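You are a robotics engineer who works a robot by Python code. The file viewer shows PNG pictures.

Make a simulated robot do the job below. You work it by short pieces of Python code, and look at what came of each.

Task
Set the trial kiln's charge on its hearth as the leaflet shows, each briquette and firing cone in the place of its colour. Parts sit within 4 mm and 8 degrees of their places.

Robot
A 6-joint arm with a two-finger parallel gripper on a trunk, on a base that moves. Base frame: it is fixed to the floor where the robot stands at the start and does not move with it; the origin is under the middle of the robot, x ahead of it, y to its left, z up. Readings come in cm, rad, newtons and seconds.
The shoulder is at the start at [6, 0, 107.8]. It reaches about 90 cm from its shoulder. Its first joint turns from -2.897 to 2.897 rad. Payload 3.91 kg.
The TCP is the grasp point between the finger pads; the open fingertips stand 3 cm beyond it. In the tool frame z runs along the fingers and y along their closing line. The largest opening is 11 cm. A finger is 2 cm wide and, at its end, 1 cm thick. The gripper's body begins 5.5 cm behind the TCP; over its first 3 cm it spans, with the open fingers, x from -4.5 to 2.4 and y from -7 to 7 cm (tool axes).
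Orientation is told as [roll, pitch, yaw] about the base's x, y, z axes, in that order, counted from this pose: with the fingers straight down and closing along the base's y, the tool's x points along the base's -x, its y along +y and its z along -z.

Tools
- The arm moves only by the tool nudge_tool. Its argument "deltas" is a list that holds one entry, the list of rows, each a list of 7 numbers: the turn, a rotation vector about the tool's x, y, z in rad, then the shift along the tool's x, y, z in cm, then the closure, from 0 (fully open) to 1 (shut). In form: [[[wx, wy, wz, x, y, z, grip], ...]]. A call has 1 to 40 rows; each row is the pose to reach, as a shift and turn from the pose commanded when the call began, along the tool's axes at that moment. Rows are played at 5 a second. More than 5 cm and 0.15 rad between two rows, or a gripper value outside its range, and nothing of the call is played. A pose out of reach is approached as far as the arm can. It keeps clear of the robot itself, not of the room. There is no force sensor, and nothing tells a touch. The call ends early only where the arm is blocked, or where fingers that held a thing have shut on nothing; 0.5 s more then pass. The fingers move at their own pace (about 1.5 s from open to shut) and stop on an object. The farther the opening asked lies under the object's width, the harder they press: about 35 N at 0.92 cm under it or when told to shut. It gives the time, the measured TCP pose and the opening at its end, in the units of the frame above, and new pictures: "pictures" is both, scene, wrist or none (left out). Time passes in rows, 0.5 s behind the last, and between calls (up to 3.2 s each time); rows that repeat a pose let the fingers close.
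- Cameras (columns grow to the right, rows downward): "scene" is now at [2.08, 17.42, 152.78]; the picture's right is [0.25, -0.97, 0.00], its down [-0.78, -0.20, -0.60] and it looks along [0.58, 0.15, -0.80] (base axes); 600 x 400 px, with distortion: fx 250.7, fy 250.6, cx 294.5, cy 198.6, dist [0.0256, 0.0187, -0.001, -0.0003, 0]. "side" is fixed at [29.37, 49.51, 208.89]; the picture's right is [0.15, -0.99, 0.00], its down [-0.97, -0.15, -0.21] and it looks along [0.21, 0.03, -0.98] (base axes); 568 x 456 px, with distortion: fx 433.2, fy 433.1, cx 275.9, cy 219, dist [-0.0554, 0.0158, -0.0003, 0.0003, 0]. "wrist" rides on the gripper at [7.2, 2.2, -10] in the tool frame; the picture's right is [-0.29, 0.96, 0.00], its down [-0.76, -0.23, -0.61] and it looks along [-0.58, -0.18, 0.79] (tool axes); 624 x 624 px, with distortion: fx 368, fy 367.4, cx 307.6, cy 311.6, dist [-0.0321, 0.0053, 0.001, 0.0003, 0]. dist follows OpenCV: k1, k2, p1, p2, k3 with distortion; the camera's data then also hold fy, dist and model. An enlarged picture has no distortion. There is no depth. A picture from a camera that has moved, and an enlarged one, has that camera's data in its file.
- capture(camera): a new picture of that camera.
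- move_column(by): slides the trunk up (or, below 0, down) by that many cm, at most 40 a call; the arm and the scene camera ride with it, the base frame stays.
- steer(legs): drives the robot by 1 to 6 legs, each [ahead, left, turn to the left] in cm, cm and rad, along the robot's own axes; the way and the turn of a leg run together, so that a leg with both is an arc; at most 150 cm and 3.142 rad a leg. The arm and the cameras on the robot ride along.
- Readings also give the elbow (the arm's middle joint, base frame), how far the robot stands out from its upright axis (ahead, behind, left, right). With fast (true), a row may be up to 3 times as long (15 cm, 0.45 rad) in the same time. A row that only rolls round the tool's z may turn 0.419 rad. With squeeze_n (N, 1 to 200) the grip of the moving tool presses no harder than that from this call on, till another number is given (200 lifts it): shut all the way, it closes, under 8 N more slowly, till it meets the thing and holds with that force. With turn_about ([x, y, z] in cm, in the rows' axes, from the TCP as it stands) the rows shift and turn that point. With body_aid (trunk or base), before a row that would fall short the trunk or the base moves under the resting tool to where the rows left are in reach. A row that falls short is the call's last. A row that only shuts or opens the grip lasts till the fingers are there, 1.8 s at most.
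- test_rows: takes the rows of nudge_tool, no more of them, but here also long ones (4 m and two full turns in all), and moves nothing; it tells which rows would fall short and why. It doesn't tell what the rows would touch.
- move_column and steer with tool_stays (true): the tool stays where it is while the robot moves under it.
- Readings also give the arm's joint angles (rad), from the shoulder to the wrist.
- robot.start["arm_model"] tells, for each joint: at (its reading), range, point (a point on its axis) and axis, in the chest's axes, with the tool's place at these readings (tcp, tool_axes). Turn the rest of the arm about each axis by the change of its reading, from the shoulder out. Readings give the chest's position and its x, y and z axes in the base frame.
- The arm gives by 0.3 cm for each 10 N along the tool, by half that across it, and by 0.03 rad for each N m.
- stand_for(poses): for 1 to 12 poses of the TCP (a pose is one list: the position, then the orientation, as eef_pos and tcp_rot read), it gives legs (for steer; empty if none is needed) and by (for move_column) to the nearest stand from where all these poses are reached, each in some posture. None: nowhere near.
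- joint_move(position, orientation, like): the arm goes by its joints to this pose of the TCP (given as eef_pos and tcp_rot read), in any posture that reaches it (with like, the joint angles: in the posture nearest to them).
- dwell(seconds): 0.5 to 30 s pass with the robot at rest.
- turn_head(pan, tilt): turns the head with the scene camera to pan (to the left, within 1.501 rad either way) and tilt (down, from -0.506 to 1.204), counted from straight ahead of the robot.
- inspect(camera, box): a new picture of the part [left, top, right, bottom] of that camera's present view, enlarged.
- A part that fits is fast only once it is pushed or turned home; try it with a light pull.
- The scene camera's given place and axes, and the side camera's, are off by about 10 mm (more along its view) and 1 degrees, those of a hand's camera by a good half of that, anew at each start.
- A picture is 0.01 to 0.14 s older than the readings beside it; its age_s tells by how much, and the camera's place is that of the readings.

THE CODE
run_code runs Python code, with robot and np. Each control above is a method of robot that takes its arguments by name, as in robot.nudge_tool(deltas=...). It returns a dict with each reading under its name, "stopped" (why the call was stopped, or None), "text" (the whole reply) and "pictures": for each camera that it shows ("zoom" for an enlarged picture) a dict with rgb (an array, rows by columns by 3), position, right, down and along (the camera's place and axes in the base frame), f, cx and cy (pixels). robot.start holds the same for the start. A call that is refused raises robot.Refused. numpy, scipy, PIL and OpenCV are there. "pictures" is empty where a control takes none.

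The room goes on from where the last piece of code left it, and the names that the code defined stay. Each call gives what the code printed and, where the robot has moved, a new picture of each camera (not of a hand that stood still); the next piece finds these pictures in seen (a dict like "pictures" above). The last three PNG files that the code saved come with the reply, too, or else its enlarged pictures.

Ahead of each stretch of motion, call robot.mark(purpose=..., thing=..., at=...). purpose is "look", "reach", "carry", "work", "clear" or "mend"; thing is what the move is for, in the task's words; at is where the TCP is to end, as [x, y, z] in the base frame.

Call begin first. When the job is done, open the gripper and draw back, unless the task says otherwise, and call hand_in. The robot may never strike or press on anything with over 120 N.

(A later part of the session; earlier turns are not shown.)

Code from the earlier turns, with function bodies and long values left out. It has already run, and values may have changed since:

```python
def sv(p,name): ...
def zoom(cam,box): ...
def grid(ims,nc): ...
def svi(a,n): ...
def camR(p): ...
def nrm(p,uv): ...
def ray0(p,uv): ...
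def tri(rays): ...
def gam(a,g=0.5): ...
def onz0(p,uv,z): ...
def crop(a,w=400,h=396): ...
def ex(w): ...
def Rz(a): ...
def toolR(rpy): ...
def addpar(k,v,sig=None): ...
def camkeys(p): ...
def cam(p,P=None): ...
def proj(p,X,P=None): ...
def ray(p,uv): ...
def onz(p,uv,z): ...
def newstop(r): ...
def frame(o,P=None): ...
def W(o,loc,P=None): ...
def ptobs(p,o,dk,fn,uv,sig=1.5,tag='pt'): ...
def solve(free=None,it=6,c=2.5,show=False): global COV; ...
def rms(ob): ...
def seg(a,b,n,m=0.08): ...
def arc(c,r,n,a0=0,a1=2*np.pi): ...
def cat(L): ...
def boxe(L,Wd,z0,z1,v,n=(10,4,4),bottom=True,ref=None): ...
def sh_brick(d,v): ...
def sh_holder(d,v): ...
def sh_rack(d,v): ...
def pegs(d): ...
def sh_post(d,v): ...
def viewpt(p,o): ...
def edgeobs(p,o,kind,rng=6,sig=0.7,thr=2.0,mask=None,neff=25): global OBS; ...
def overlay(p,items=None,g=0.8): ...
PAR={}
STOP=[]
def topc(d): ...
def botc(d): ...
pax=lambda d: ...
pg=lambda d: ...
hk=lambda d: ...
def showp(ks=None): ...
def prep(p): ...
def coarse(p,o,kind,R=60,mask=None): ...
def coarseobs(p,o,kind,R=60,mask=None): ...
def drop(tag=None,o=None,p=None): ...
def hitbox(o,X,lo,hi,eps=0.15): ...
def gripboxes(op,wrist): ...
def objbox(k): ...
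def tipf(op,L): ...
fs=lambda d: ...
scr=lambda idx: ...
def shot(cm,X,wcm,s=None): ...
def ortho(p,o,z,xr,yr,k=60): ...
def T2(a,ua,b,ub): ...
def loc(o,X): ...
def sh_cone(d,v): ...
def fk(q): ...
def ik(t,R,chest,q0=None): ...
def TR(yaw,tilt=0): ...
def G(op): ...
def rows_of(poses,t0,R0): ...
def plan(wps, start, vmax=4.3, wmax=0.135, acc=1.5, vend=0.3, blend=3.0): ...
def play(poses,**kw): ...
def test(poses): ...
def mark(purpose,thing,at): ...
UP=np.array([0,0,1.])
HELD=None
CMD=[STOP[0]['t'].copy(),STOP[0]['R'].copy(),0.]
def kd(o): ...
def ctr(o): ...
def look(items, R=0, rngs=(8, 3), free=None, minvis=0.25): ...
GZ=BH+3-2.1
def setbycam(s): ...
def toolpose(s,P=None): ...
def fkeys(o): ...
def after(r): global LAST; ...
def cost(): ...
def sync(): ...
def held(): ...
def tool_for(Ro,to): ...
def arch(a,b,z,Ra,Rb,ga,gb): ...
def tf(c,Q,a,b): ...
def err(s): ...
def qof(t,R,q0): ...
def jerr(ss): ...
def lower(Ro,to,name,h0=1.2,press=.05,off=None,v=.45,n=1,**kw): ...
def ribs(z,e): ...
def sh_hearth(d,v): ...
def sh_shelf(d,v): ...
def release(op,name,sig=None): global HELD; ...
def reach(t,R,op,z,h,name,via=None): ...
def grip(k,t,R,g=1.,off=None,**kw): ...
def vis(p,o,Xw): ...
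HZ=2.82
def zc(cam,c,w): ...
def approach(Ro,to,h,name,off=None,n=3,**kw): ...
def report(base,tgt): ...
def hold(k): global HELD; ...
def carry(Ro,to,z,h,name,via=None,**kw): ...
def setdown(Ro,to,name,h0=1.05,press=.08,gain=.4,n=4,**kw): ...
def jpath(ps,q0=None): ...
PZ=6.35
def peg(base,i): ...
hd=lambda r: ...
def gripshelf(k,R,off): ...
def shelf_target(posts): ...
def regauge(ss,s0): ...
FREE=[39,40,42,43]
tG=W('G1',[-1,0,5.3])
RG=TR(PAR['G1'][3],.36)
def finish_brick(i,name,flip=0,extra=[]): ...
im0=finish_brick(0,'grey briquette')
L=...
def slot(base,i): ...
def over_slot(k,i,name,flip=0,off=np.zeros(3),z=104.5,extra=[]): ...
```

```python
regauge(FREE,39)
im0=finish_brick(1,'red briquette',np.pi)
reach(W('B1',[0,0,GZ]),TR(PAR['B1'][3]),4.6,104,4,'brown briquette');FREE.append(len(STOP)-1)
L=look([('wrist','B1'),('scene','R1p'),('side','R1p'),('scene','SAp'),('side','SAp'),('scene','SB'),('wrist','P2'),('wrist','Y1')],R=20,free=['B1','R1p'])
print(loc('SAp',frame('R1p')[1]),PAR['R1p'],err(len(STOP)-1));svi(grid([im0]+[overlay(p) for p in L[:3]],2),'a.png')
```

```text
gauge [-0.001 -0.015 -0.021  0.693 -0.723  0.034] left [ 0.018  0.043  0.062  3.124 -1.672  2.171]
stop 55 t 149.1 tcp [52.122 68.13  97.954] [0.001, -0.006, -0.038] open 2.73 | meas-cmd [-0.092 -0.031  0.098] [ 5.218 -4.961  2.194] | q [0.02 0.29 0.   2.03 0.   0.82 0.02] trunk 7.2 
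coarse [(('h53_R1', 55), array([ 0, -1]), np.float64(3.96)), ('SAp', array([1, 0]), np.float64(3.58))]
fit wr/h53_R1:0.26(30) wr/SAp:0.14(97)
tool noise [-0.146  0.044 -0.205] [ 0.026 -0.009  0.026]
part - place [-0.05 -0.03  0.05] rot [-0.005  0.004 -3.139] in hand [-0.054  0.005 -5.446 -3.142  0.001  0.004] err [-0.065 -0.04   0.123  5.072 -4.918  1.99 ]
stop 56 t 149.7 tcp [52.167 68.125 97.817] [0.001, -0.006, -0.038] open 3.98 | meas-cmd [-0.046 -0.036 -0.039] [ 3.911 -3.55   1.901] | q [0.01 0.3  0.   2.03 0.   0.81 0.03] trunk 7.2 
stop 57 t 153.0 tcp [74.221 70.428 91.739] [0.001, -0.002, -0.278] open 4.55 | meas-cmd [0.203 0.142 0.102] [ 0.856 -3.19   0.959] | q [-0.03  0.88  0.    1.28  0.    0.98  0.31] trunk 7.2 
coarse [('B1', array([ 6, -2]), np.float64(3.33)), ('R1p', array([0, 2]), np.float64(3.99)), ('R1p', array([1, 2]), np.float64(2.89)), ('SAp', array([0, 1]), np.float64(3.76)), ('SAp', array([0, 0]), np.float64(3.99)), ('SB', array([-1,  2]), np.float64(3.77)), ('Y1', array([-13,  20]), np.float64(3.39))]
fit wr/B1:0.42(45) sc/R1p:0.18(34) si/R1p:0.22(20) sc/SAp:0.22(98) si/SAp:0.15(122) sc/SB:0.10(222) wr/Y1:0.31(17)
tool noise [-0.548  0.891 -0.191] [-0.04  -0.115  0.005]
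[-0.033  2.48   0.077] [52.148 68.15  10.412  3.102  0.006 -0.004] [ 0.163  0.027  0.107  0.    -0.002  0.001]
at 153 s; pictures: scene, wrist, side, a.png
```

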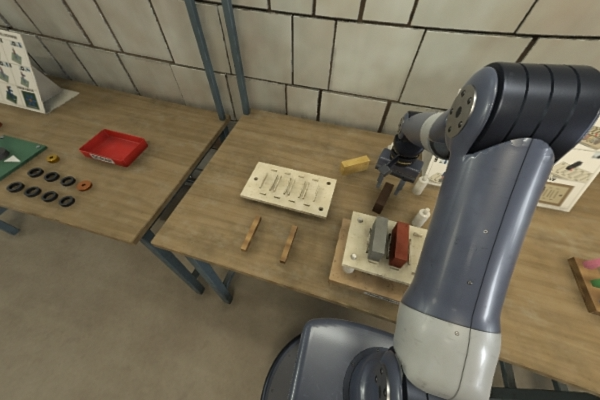

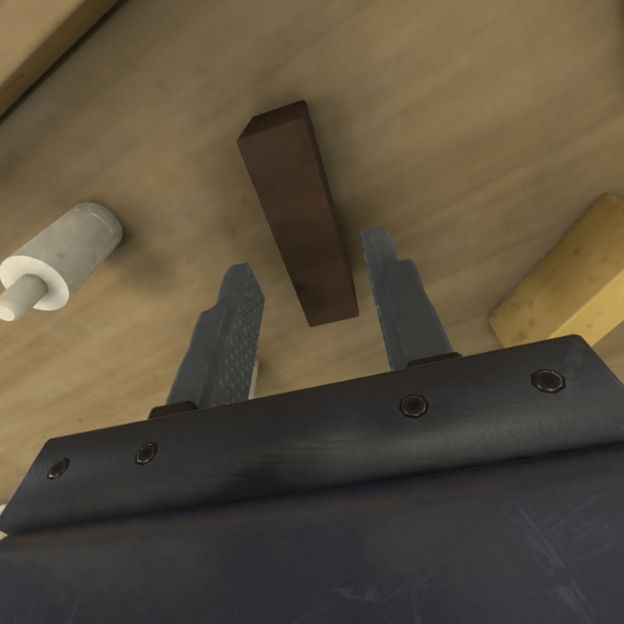

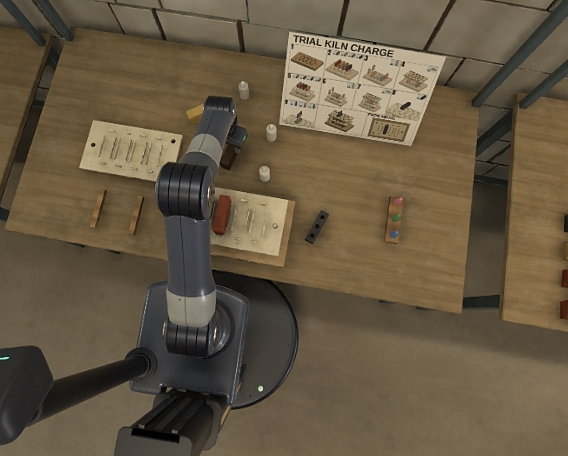

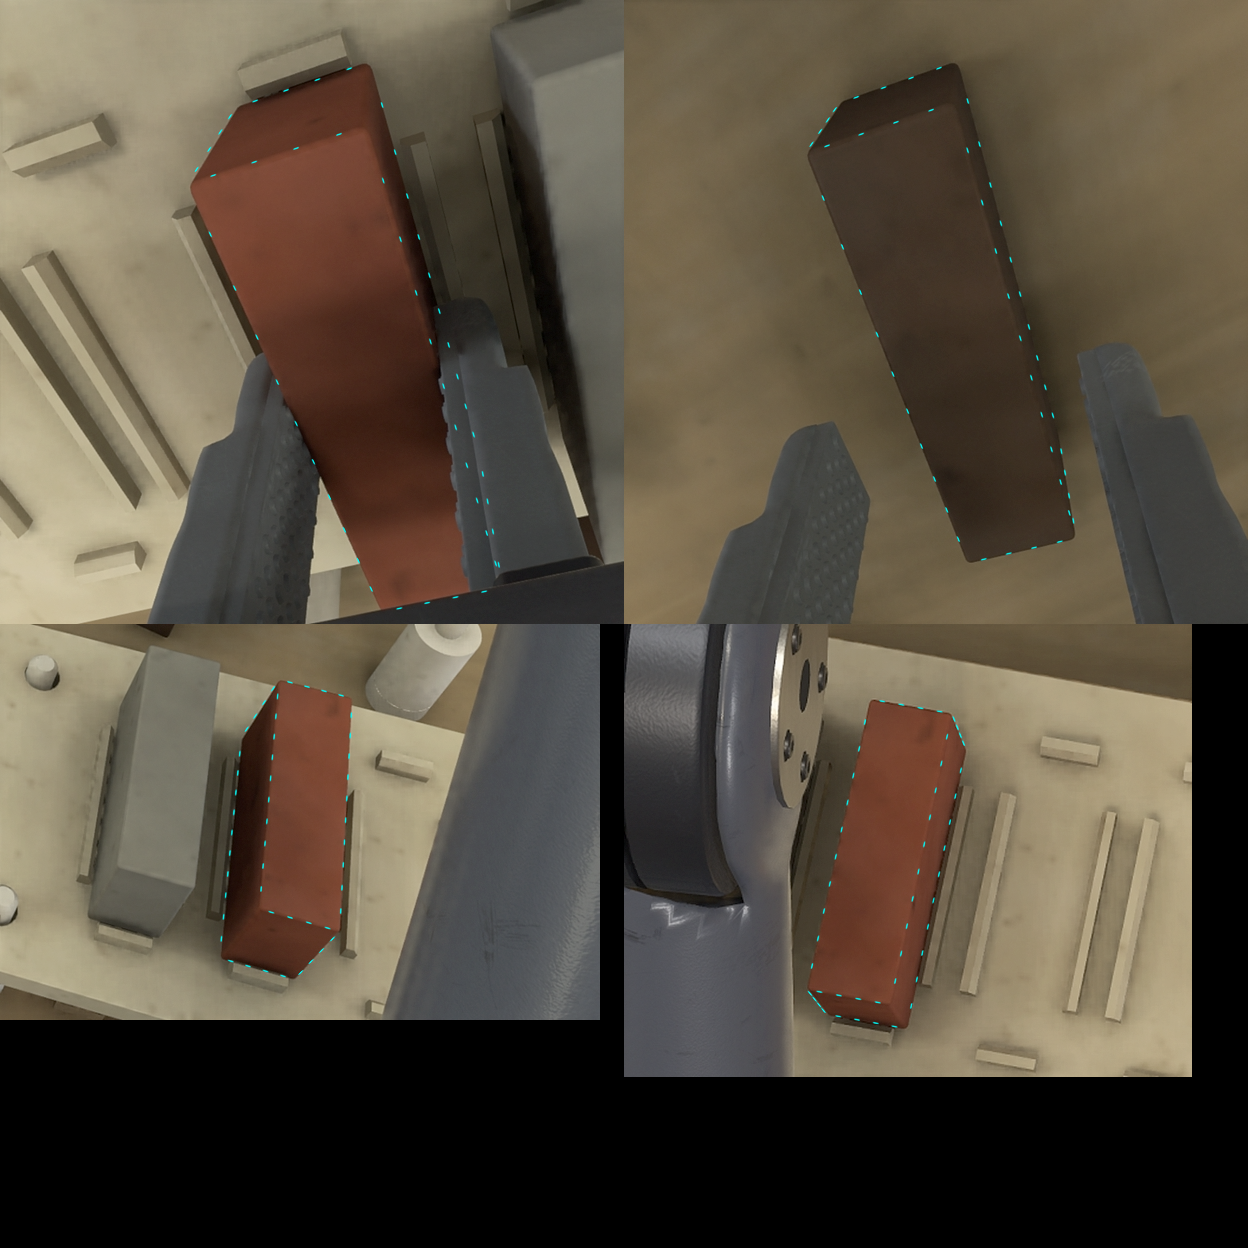

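```python
over_slot('B1',2,'brown briquette',off=np.array([.1,.02,.08]),z=105.5)
```

```text
stop 58 t 154.8 tcp [73.846 70.207 87.624] [0.001, 0.0, -0.278] open 2.75 | meas-cmd [-0.073 -0.059  0.066] [-2.56  -0.105  0.196] | q [-0.03  0.95  0.    1.3   0.    0.9   0.31] trunk 7.2 
in hand [ 0.14   0.137 -5.536 -0.     0.002  0.001]
stop 59 t 157.9 tcp [51.754 63.032 99.728] [-0.002, 0.002, -0.036] open 2.75 | meas-cmd [-0.086 -0.154  0.001] [2.036 0.182 3.894] | q [ 0.18  0.26  0.    2.    0.    0.89 -0.14] trunk 7.2 
coarse [(('h58_B1', 59), array([-2, -7]), np.float64(3.7)), ('SAp', array([-2,  0]), np.float64(3.54)), (('h58_B1', 59), array([-3, -1]), np.float64(4.0)), ('SAp', array([2, 1]), np.float64(3.81)), ('SB', array([-1,  2]), np.float64(3.77))]
fit wr/h58_B1:0.32(30) wr/SAp:0.13(69) sc/h58_B1:0.57(12) sc/SAp:0.17(135) sc/SB:0.09(221)
tool noise [ 0.364  0.122 -0.232] [0.038 0.054 0.023]
part - place [-0.158 -0.091  1.73 ] rot [ 0.003 -0.002  0.003] in hand [ 0.031  0.    -5.53  -0.001  0.001 -0.001] err [-0.048 -0.1    0.024  2.4    0.303  3.662]
at 158 s; pictures: scene, wrist, side, a.png
```

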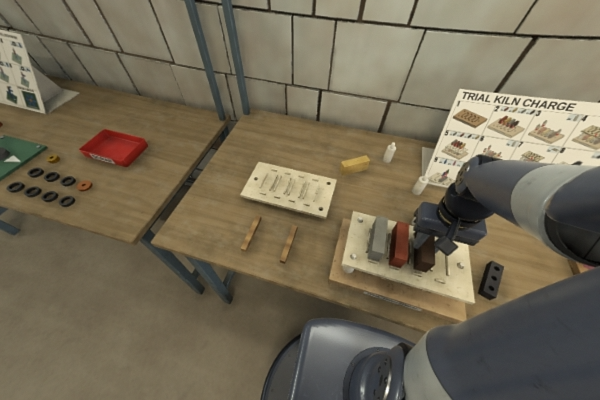

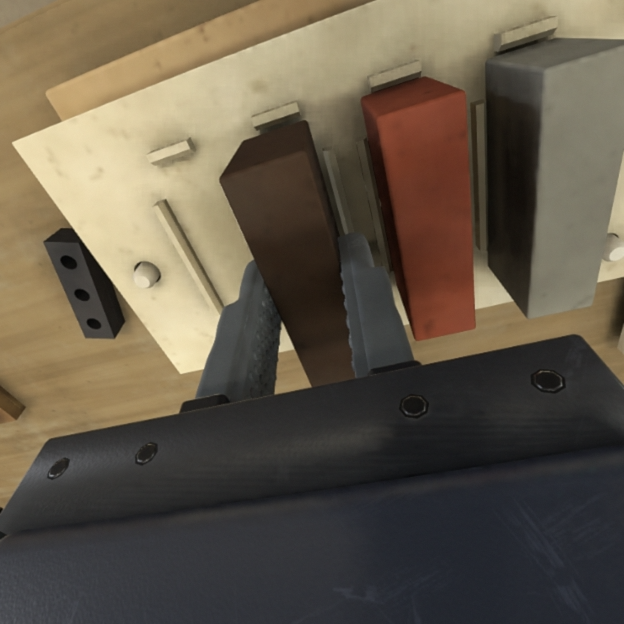

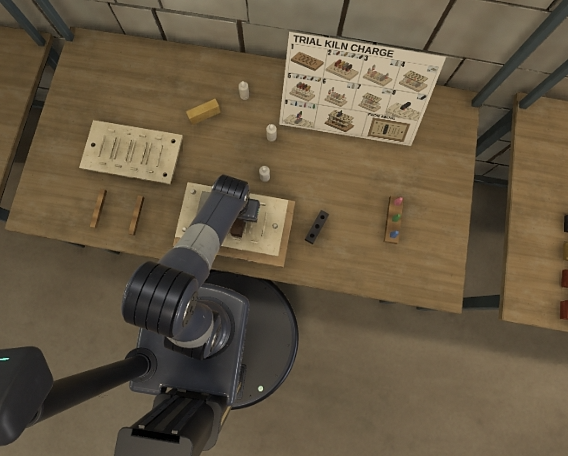

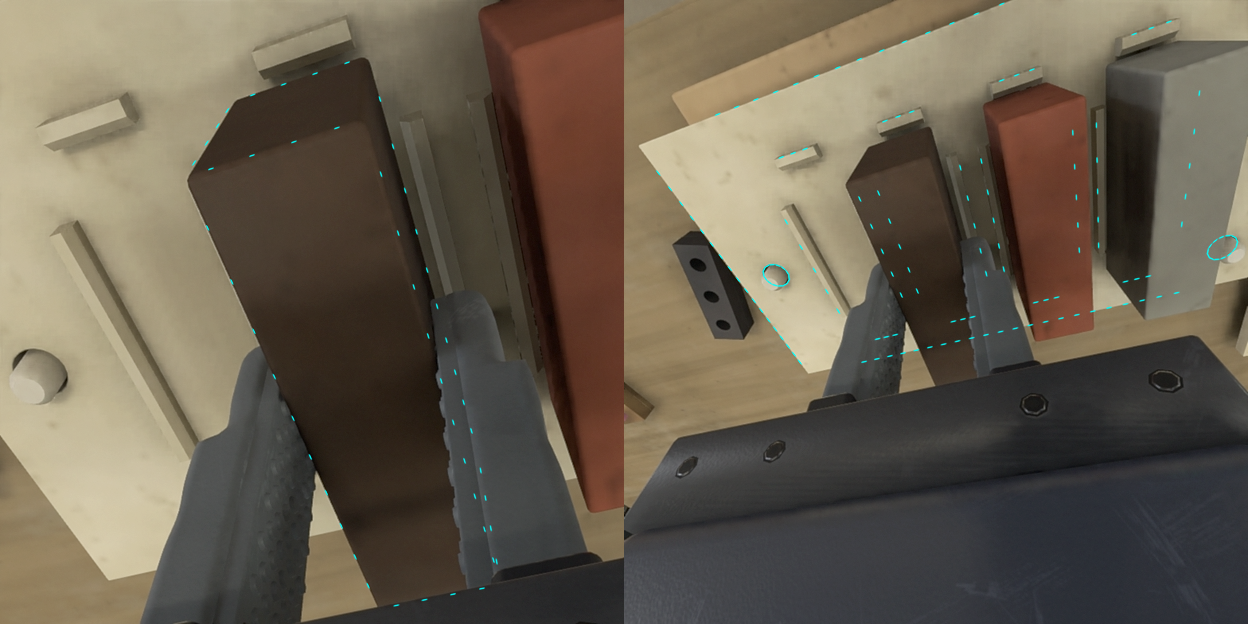

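```python
im0=finish_brick(2,'brown briquette')
reach(W('Y1',[0,0,GZ]),TR(PAR['Y1'][3]),4.6,103.5,4,'yellow briquette');FREE.append(len(STOP)-1)
L=look([('wrist','Y1'),('scene','B1p'),('side','B1p'),('scene','SAp'),('side','SAp'),('scene','SB'),('wrist','P2'),('wrist','P1')],R=20,free=['Y1','B1p'])
print(loc('SAp',frame('B1p')[1]),PAR['B1p'],err(len(STOP)-1));svi(grid([im0]+[overlay(p) for p in L[:3]],2),'a.png')
```

```text
stop 60 t 159.8 tcp [51.966 63.059 98.042] [-0.002, 0.0, -0.036] open 2.75 | meas-cmd [-0.015 -0.168  0.102] [ 2.928 -2.755  0.906] | q [ 0.18  0.3   0.    2.02  0.    0.83 -0.13] trunk 7.2 
coarse [(('h58_B1', 60), array([-1,  0]), np.float64(3.78)), ('SAp', array([4, 4]), np.float64(3.56))]
fit wr/h58_B1:0.26(30) wr/SAp:0.10(68)
tool noise [0.165 0.163 0.809] [-0.12   0.094 -0.004]
part - place [-0.083 -0.017  0.021] rot [ 0.004 -0.006  0.003] in hand [ 0.049  0.003 -5.526  0.     0.002 -0.005] err [-0.136 -0.073  0.097  3.095 -2.591  1.714]
stop 61 t 160.9 tcp [51.959 63.235 97.728] [-0.004, 0.0, -0.036] open 3.95 | meas-cmd [-0.023  0.008 -0.213] [ 1.893 -1.764  1.744] | q [ 0.17  0.3   0.    2.02 -0.    0.82 -0.13] trunk 7.2 
stop 62 t 164.9 tcp [86.238 80.99  91.583] [0.001, -0.003, -0.979] open 4.53 | meas-cmd [ 0.091 -0.172 -0.055] [-0.942 -1.394  0.602] | q [-0.19  1.24  0.    0.55  0.    1.35  1.17] trunk 7.2 
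coarse [('Y1', array([1, 1]), np.float64(3.6)), ('B1p', array([-1, -1]), np.float64(3.75)), ('SAp', array([2, 1]), np.float64(3.85)), ('SAp', array([-1, -1]), np.float64(3.92)), ('SB', array([-1,  2]), np.float64(3.76))]
fit wr/Y1:0.32(50) si/B1p:0.42(34) sc/SAp:0.23(83) si/SAp:0.16(134) sc/SB:0.10(221)
tool noise [-0.367  1.237  0.767] [0.002 0.025 0.054]
[ 0.055 -2.458 -0.303] [52.035 63.211 10.04  -0.04  -0.005 -0.014] [ 0.092 -0.147 -0.001 -0.001 -0.     0.001]
at 165 s; pictures: scene, wrist, side, a.png
```

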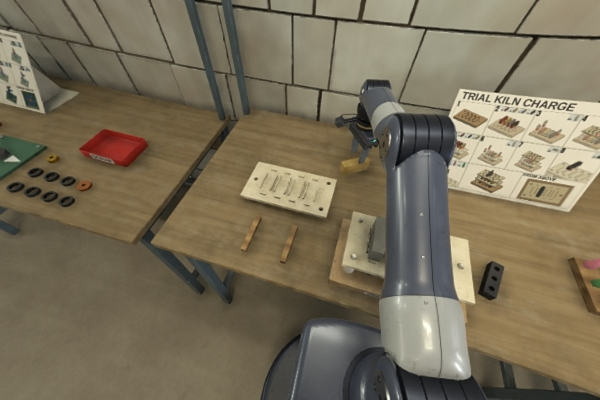

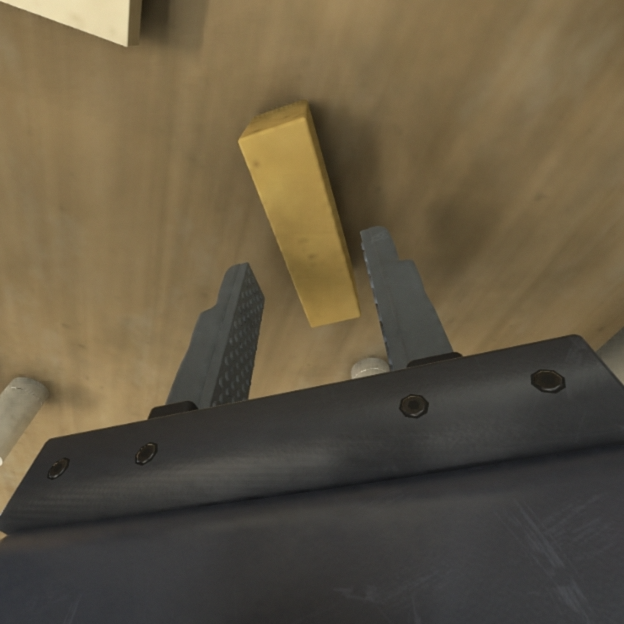

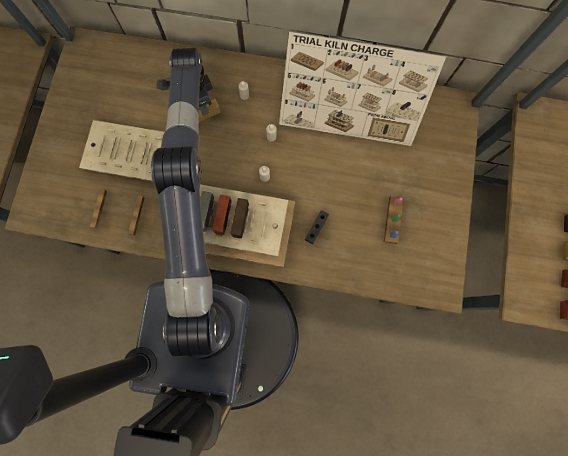

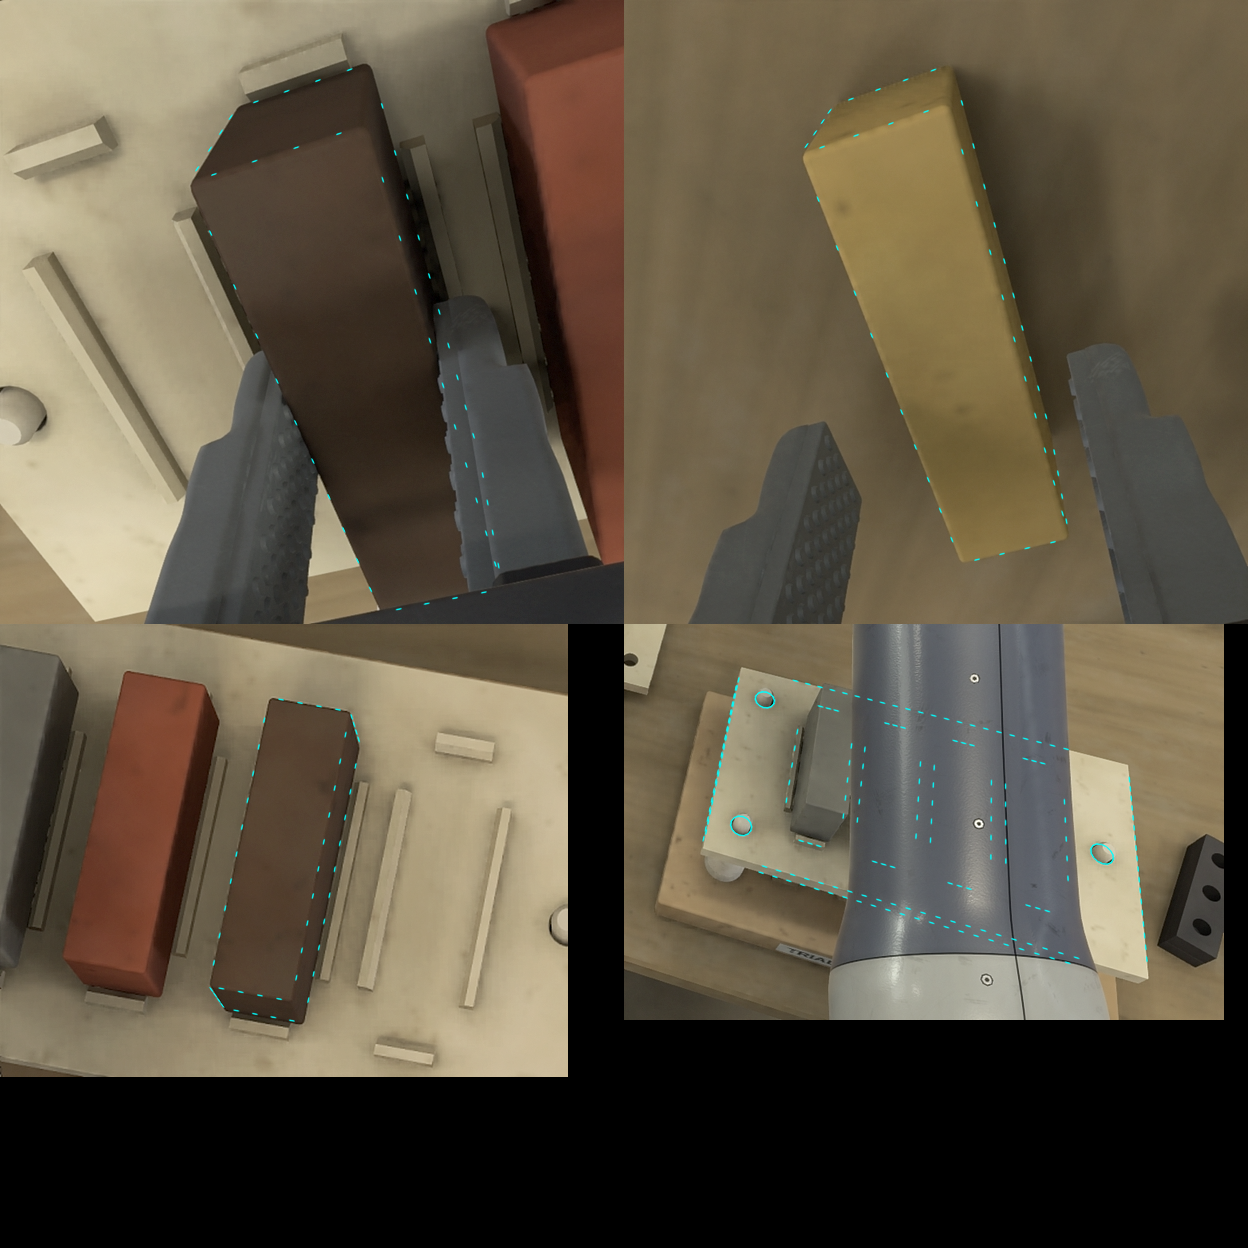

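```python
over_slot('Y1',3,'yellow briquette',off=np.array([.05,-.08,.05]),z=105)
look([('wrist','B1p'),('scene','B1p')],R=15,free=['B1p']);print(loc('SAp',frame('B1p')[1]),PAR['B1p']);report('SAp',slot('SAp',3))
```

```text
stop 63 t 166.8 tcp [86.164 81.278 87.755] [-0.001, -0.003, -0.979] open 2.76 | meas-cmd [0.066 0.035 0.167] [-4.495  0.173  2.22 ] | q [-0.19  1.29  0.    0.57 -0.    1.28  1.18] trunk 7.2 
in hand [ 0.066 -0.063 -5.667 -0.002  0.003  0.004]
stop 64 t 171.5 tcp [51.707 58.245 99.816] [-0.005, -0.002, -0.043] open 2.76 | meas-cmd [ 0.011  0.057 -0.05 ] [-4.475 -0.03  -3.384] | q [ 0.33  0.28  0.    1.97 -0.    0.89 -0.28] trunk 7.2 
coarse [(('h63_Y1', 64), array([0, 2]), np.float64(3.85)), ('SAp', array([-1,  2]), np.float64(3.41)), (('h63_Y1', 64), array([-1,  0]), np.float64(3.87)), ('SAp', array([1, 1]), np.float64(3.81)), ('SB', array([-1,  2]), np.float64(3.76))]
fit wr/h63_Y1:0.47(30) wr/SAp:0.15(54) sc/h63_Y1:0.61(19) sc/SAp:0.21(138) sc/SB:0.11(222)
tool noise [-0.837 -0.403  0.151] [-0.054  0.082 -0.006]
part - place [-0.034  0.156  1.796] rot [ 0.004 -0.006 -0.005] in hand [ 0.079  0.051 -5.515 -0.001  0.01  -0.001] err [-0.042  0.139 -0.056 -5.311 -0.435 -3.234]
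coarse [('B1p', array([5, 3]), np.float64(3.64)), ('B1p', array([ 7, -3]), np.float64(3.88))]
fit wr/B1p:0.35(27) sc/B1p:0.35(34)
tool noise [-0.602 -0.169  0.343] [-0.052  0.083 -0.004]
[-0.057 -2.554  0.077] [51.92  63.121 10.421 -0.04  -0.014 -0.006]
part - place [-0.033  0.158  1.798] rot [ 0.005 -0.005 -0.004] in hand [ 0.079  0.051 -5.515 -0.001  0.01  -0.001] err [-0.04   0.14  -0.054 -5.076 -0.201 -3.042]
at 172 s; pictures: scene, wrist, side, a.png
```

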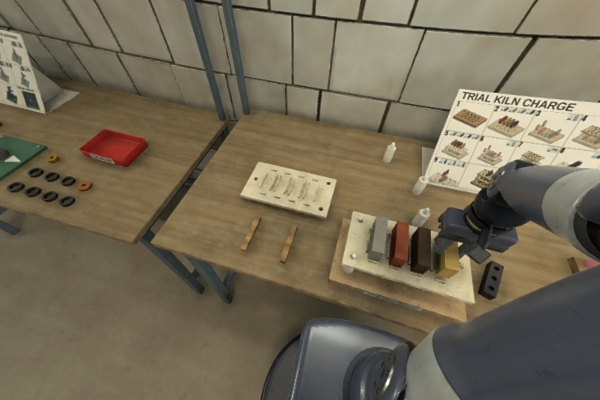

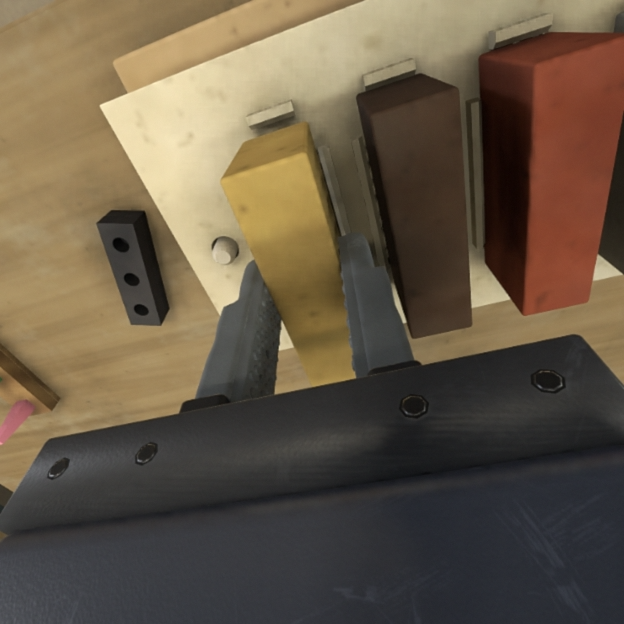

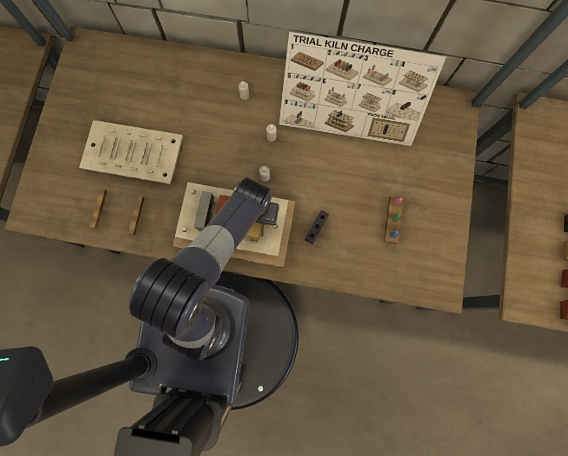

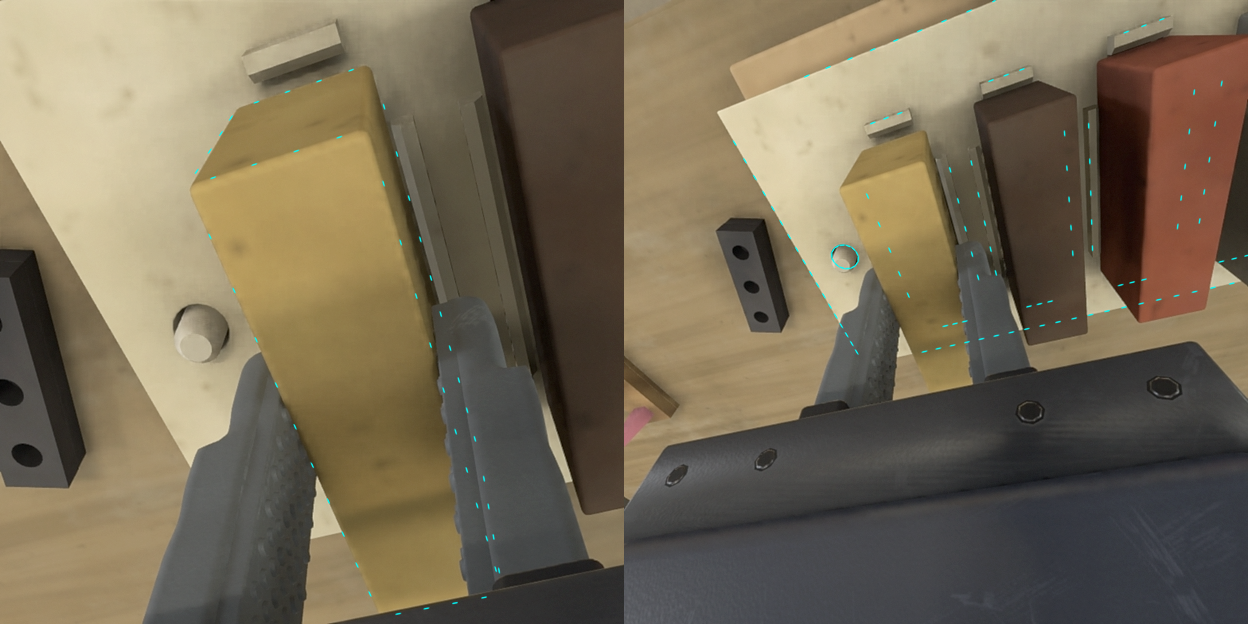

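```python
im0=finish_brick(3,'yellow briquette')
regauge(FREE,39)
tP=W('P3',[0,0,PZ]);mark('reach','post',tP)
ps_=plan([(np.r_[CMD[0][:2],103.5],CMD[1],CMD[2]),(np.r_[tP[:2],103.5],TR(1.0),G(4.8)),(tP+UP*9,TR(1.3),G(4.8)),(tP+UP*6,TR(1.3),G(4.8))],CMD);print(test(ps_));play(ps_);FREE.append(len(STOP)-1)
L=look([('wrist','P3'),('scene','Y1p'),('side','Y1p'),('wrist','Y1p'),('scene','SAp'),('side','SAp'),('scene','SB'),('wrist','H')],R=20,free=['P3','Y1p'])
print(loc('SAp',frame('Y1p')[1]),PAR['Y1p'],err(len(STOP)-1));svi(grid([im0]+[overlay(p) for p in L[:3]],2),'a.png')
```

```text
stop 65 t 173.1 tcp [51.61  58.077 98.031] [-0.005, -0.002, -0.043] open 2.76 | meas-cmd [-0.116 -0.057  0.097] [ 8.108 -4.379 -3.156] | q [ 0.33  0.32  0.    1.99 -0.    0.83 -0.28] trunk 7.2 
coarse [(('h63_Y1', 65), array([1, 3]), np.float64(3.76)), ('SAp', array([-1, -2]), np.float64(3.58))]
fit wr/h63_Y1:0.50(30) wr/SAp:0.06(47)
tool noise [-0.104 -0.165  0.263] [0.082 0.028 0.046]
part - place [ 0.015 -0.071  0.029] rot [ 0.003 -0.003 -0.003] in hand [ 0.085  0.021 -5.549 -0.001  0.005 -0.001] err [-0.035 -0.029  0.143  8.004 -4.544 -2.892]
stop 66 t 173.9 tcp [51.701 58.135 97.875] [-0.011, -0.001, -0.043] open 3.93 | meas-cmd [-0.026  0.001 -0.059] [ 0.542 -3.664 -4.097] | q [ 0.33  0.32  0.    1.99 -0.01  0.83 -0.27] trunk 7.2 
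gauge [ 0.012 -0.005  0.007 -0.238 -0.311 -0.021] left [-0.051  0.145 -0.062 -4.838  0.11  -3.021]
every row is in reach
stop 67 t 177.3 tcp [68.44  59.082 94.353] [0.003, -0.003, 1.298] open 4.83 | meas-cmd [ 0.035  0.016 -0.084] [ 2.098  5.756 -1.227] | q [ 0.2   0.73  0.    1.47  0.    0.95 -1.5 ] trunk 7.2 
coarse [('P3', array([-9,  1]), np.float64(3.04)), ('Y1p', array([3, 0]), np.float64(4.0)), ('Y1p', array([2, 3]), np.float64(3.88)), ('SAp', array([1, 1]), np.float64(3.78)), ('SAp', array([2, 1]), np.float64(3.53)), ('SB', array([-1,  2]), np.float64(3.78))]
fit wr/P3:0.17(52) sc/Y1p:0.34(17) si/Y1p:0.17(34) sc/SAp:0.19(115) si/SAp:0.23(79) sc/SB:0.11(222)
tool noise [ 0.273 -1.774 -0.002] [-0.085  0.047 -0.022]
[ 0.021 -7.638  0.056] [51.791 58.038 10.407 -0.044 -0.011 -0.002] [-0.05   0.063 -0.107  0.002  0.004 -0.001]
at 177 s; pictures: scene, wrist, side, a.png
```

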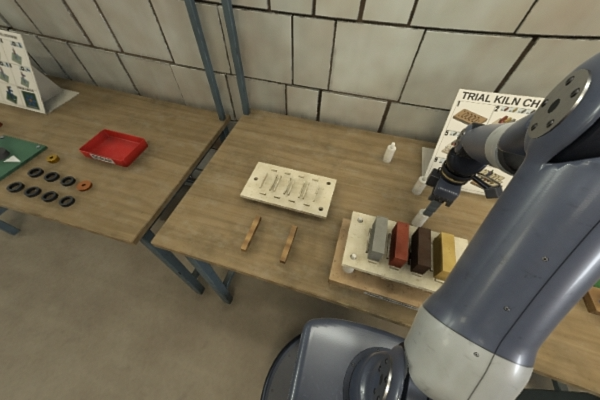

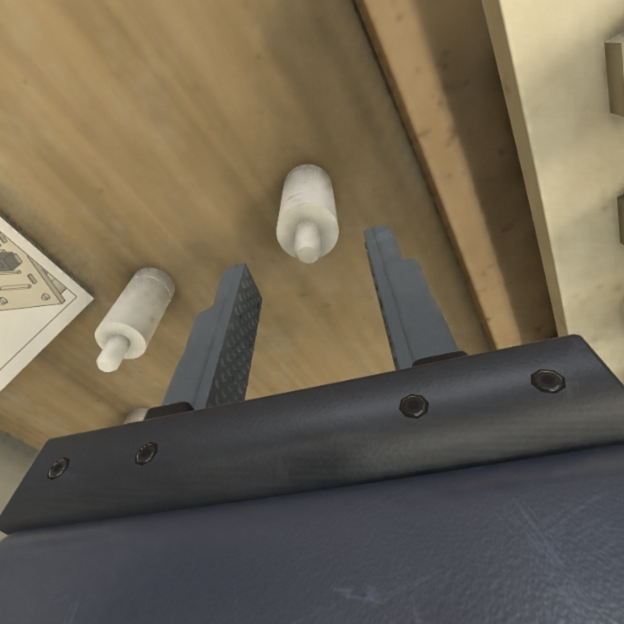

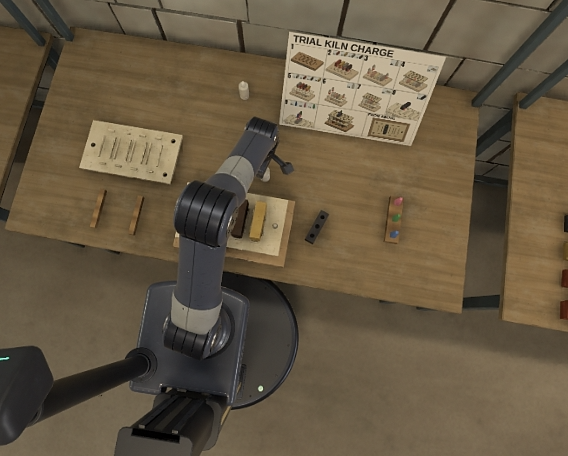

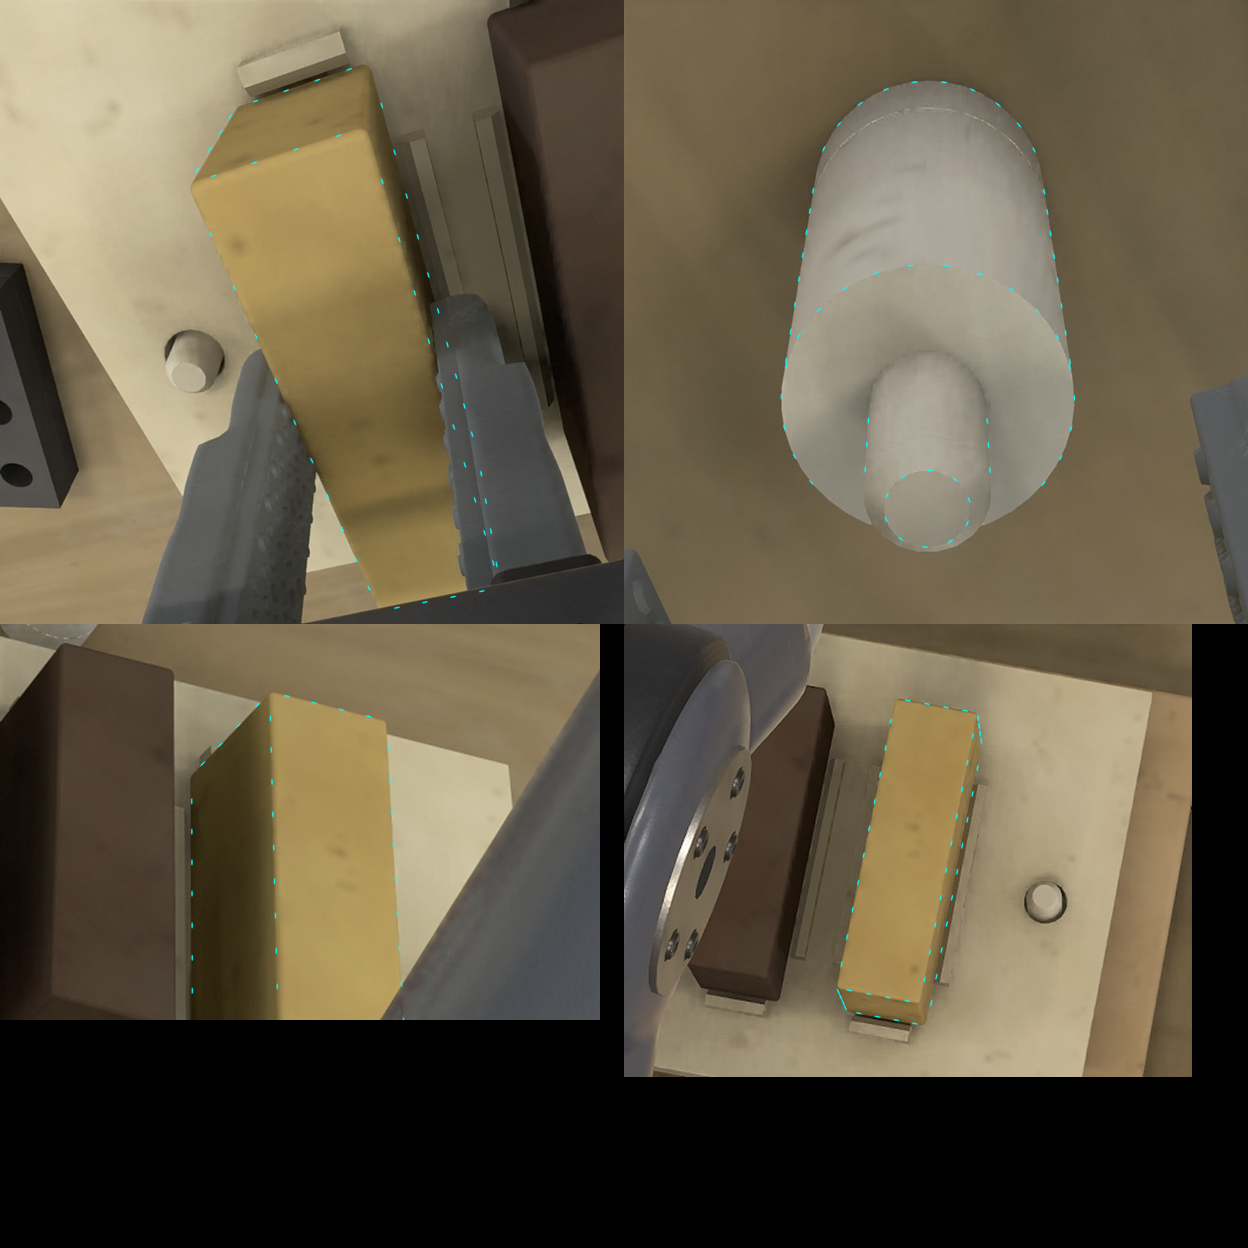

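```python
def pin(k):
    X=loc('SAp',W(k,[0,0,8.]));return W('SAp',[X[0],X[1],0.03])
print([loc('SAp',pin(k)) for k in('P4p','P5p','P6p')])
grip('P3',W('P3',[0,0,PZ]),TR(1.3),off=np.array([0,.03,.03]))
assert 2.5<LAST['opening']<3.2
carry(Rz(1.3),pin('P6p'),106,2.0,'post');FREE.append(len(STOP)-1)
L=look([('wrist',held()),('wrist','SAp'),('scene',held()),('side',held()),('wrist','Y1p'),('wrist','K'),('wrist','H'),('scene','SAp'),('scene','SB')],R=20,minvis=.12,free=[HELD[1]])
d=report('SAp',pin('P6p'));svi(grid([overlay(p) for p in L[:2]],2),'a.png')
```

```text
[array([ 5.51 , 12.272,  0.03 ]), array([-5.426, 12.172,  0.03 ]), array([  0.005, -12.175,   0.03 ])]
stop 68 t 179.3 tcp [68.338 58.962 88.454] [-0.001, -0.005, 1.297] open 2.9 | meas-cmd [-0.066 -0.073  0.046] [ 4.836 -2.674 -0.388] | q [ 0.21  0.84  0.    1.49  0.01  0.8  -1.5 ] trunk 7.2 
in hand [ 0.083 -0.028 -6.367 -1.3    0.001  0.005]
stop 69 t 182.2 tcp [ 51.574  53.241 100.86 ] [-0.001, -0.005, 1.297] open 2.9 | meas-cmd [ 0.015 -0.151  0.018] [ 0.006 -2.159 -1.45 ] | q [ 0.48  0.3   0.    1.9   0.01  0.94 -1.77] trunk 7.2 
coarse [(('h68_P3', 69), array([0, 4]), np.float64(3.47)), ('SAp', array([-2, -4]), np.float64(3.15)), (('h68_P3', 69), array([-4, -1]), np.float64(3.49)), ('Y1p', array([-2, -3]), np.float64(3.76)), ('K', array([-5, -4]), np.float64(3.88)), ('H', array([-3,  0]), np.float64(4.0)), ('SAp', array([0, 1]), np.float64(3.78)), ('SB', array([-1,  2]), np.float64(3.77))]
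fit wr/h68_P3:0.27(46) wr/SAp:0.70(58) sc/h68_P3:0.14(30) wr/Y1p:0.54(15) wr/K:0.14(60) wr/H:0.34(55) sc/SAp:0.21(144) sc/SB:0.11(222)
tool noise [-1.188  1.377 -0.619] [ 0.018  0.146 -0.087]
part - place [ 0.037 -0.016  2.03 ] rot [-0.001 -0.004  1.339] in hand [ 0.082 -0.002 -6.268  0.     0.     0.002] err [ 0.032 -0.005 -0.069 -1.183 -0.783 -2.068]
at 182 s; pictures: scene, wrist, side, a.png
```

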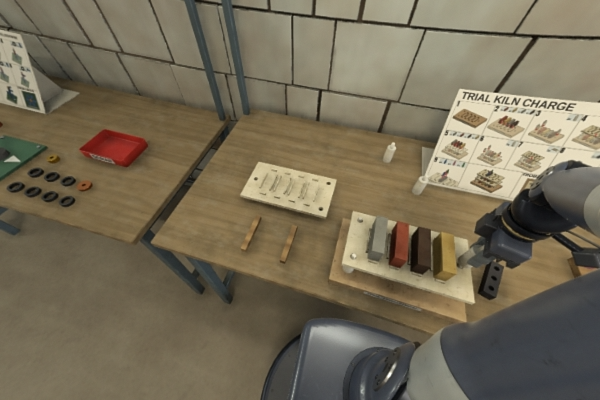

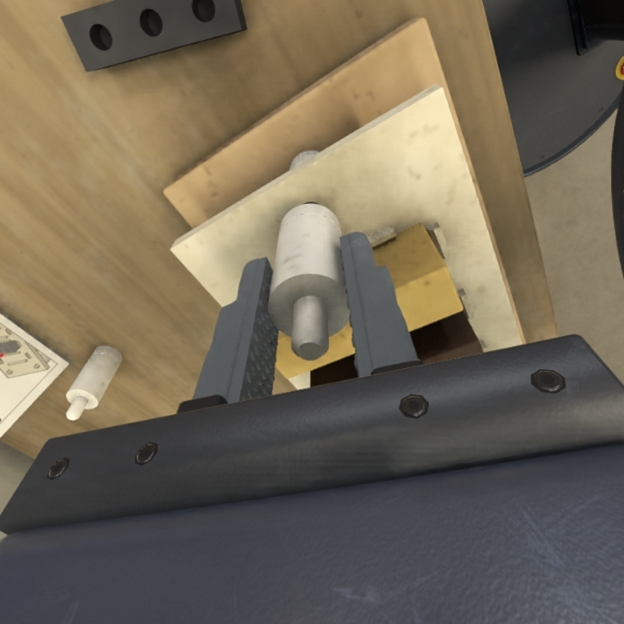

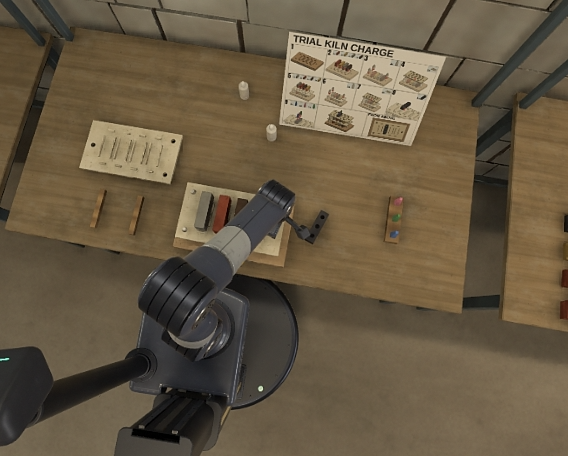

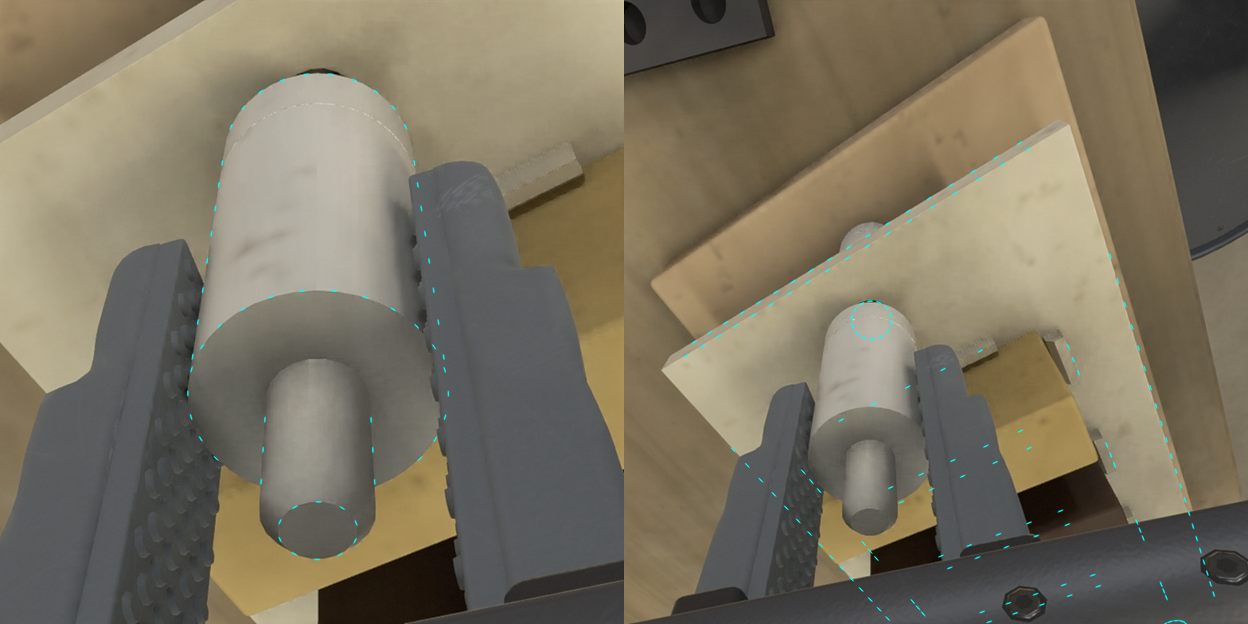

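```python
def finish_post(k,yaw,extra):
    setdown(Rz(yaw),pin(k),'post',h0=1.3,press=.08,n=5)
    L=look([('wrist',held()),('wrist','SAp')]+extra,R=15,free=[HELD[1]],minvis=.1);d=report('SAp',pin(k));im=overlay(L[0])
    assert abs(d[2])<.25 and np.abs(d[:2]).max()<.2
    release(4.2,'post');return im
im0=finish_post('P6p',1.3,[('wrist','K'),('wrist','H')])
reach(W('P2',[0,0,PZ]),TR(.35),4.8,107,6,'post');FREE.append(len(STOP)-1)
L=look([('wrist','P2'),('scene','P3p'),('side','P3p'),('scene','SAp'),('side','SAp'),('scene','SB'),('wrist','P1')],R=20,free=['P2','P3p'])
print(loc('SAp',frame('P3p')[1]),PAR['P3p'],err(len(STOP)-1));svi(grid([im0]+[overlay(p) for p in L[:3]],2),'a.png')
```

```text
stop 70 t 184.0 tcp [51.558 53.324 98.838] [-0.001, -0.003, 1.297] open 2.9 | meas-cmd [ 0.009 -0.093  0.175] [ 2.207 -1.356 -0.898] | q [ 0.48  0.34  0.    1.92  0.    0.87 -1.77] trunk 7.2 
coarse [(('h68_P3', 70), array([1, 0]), np.float64(3.51)), ('SAp', array([-2, -1]), np.float64(2.97)), ('K', array([-5,  1]), np.float64(3.94)), ('H', array([-3,  2]), np.float64(3.98))]
fit wr/h68_P3:0.22(47) wr/SAp:0.21(53) wr/K:0.21(60) wr/H:0.31(53)
tool noise [-0.69   0.665 -1.728] [-0.027  0.061 -0.037]
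part - place [-0.025 -0.02   0.058] rot [-0.001 -0.004  1.338] in hand [ 0.084 -0.001 -6.269  0.     0.     0.002] err [-0.017 -0.032  0.138  1.515 -0.693 -2.627]
stop 71 t 184.6 tcp [51.578 53.382 98.695] [0.0, -0.003, 1.297] open 4.21 | meas-cmd [ 0.03  -0.035  0.031] [ 1.145 -2.212 -1.258] | q [ 0.47  0.35  0.    1.92  0.    0.87 -1.77] trunk 7.2 
stop 72 t 188.2 tcp [81.827 58.812 94.46 ] [0.004, 0.004, 0.354] open 4.8 | meas-cmd [ 0.049 -0.123  0.023] [2.318 4.528 3.718] | q [ 0.16  1.04  0.    0.86  0.    1.24 -0.51] trunk 7.2 
coarse [('P2', array([-2, 13]), np.float64(3.54)), ('P3p', array([0, 0]), np.float64(3.18)), ('SAp', array([2, 2]), np.float64(3.79)), ('SAp', array([ 2, -2]), np.float64(3.78)), ('SB', array([-1,  2]), np.float64(3.77))]
fit wr/P2:0.12(57) si/P3p:0.10(54) sc/SAp:0.23(107) si/SAp:0.17(89) sc/SB:0.10(223)
tool noise [ 0.508 -0.239  0.005] [-0.122  0.008 -0.021]
[  0.009 -12.211  -0.098] [51.593 53.469 10.26   1.297 -0.     0.001] [-0.073 -0.115  0.002  0.003  0.004  0.004]
at 188 s; pictures: scene, wrist, side, a.png
```

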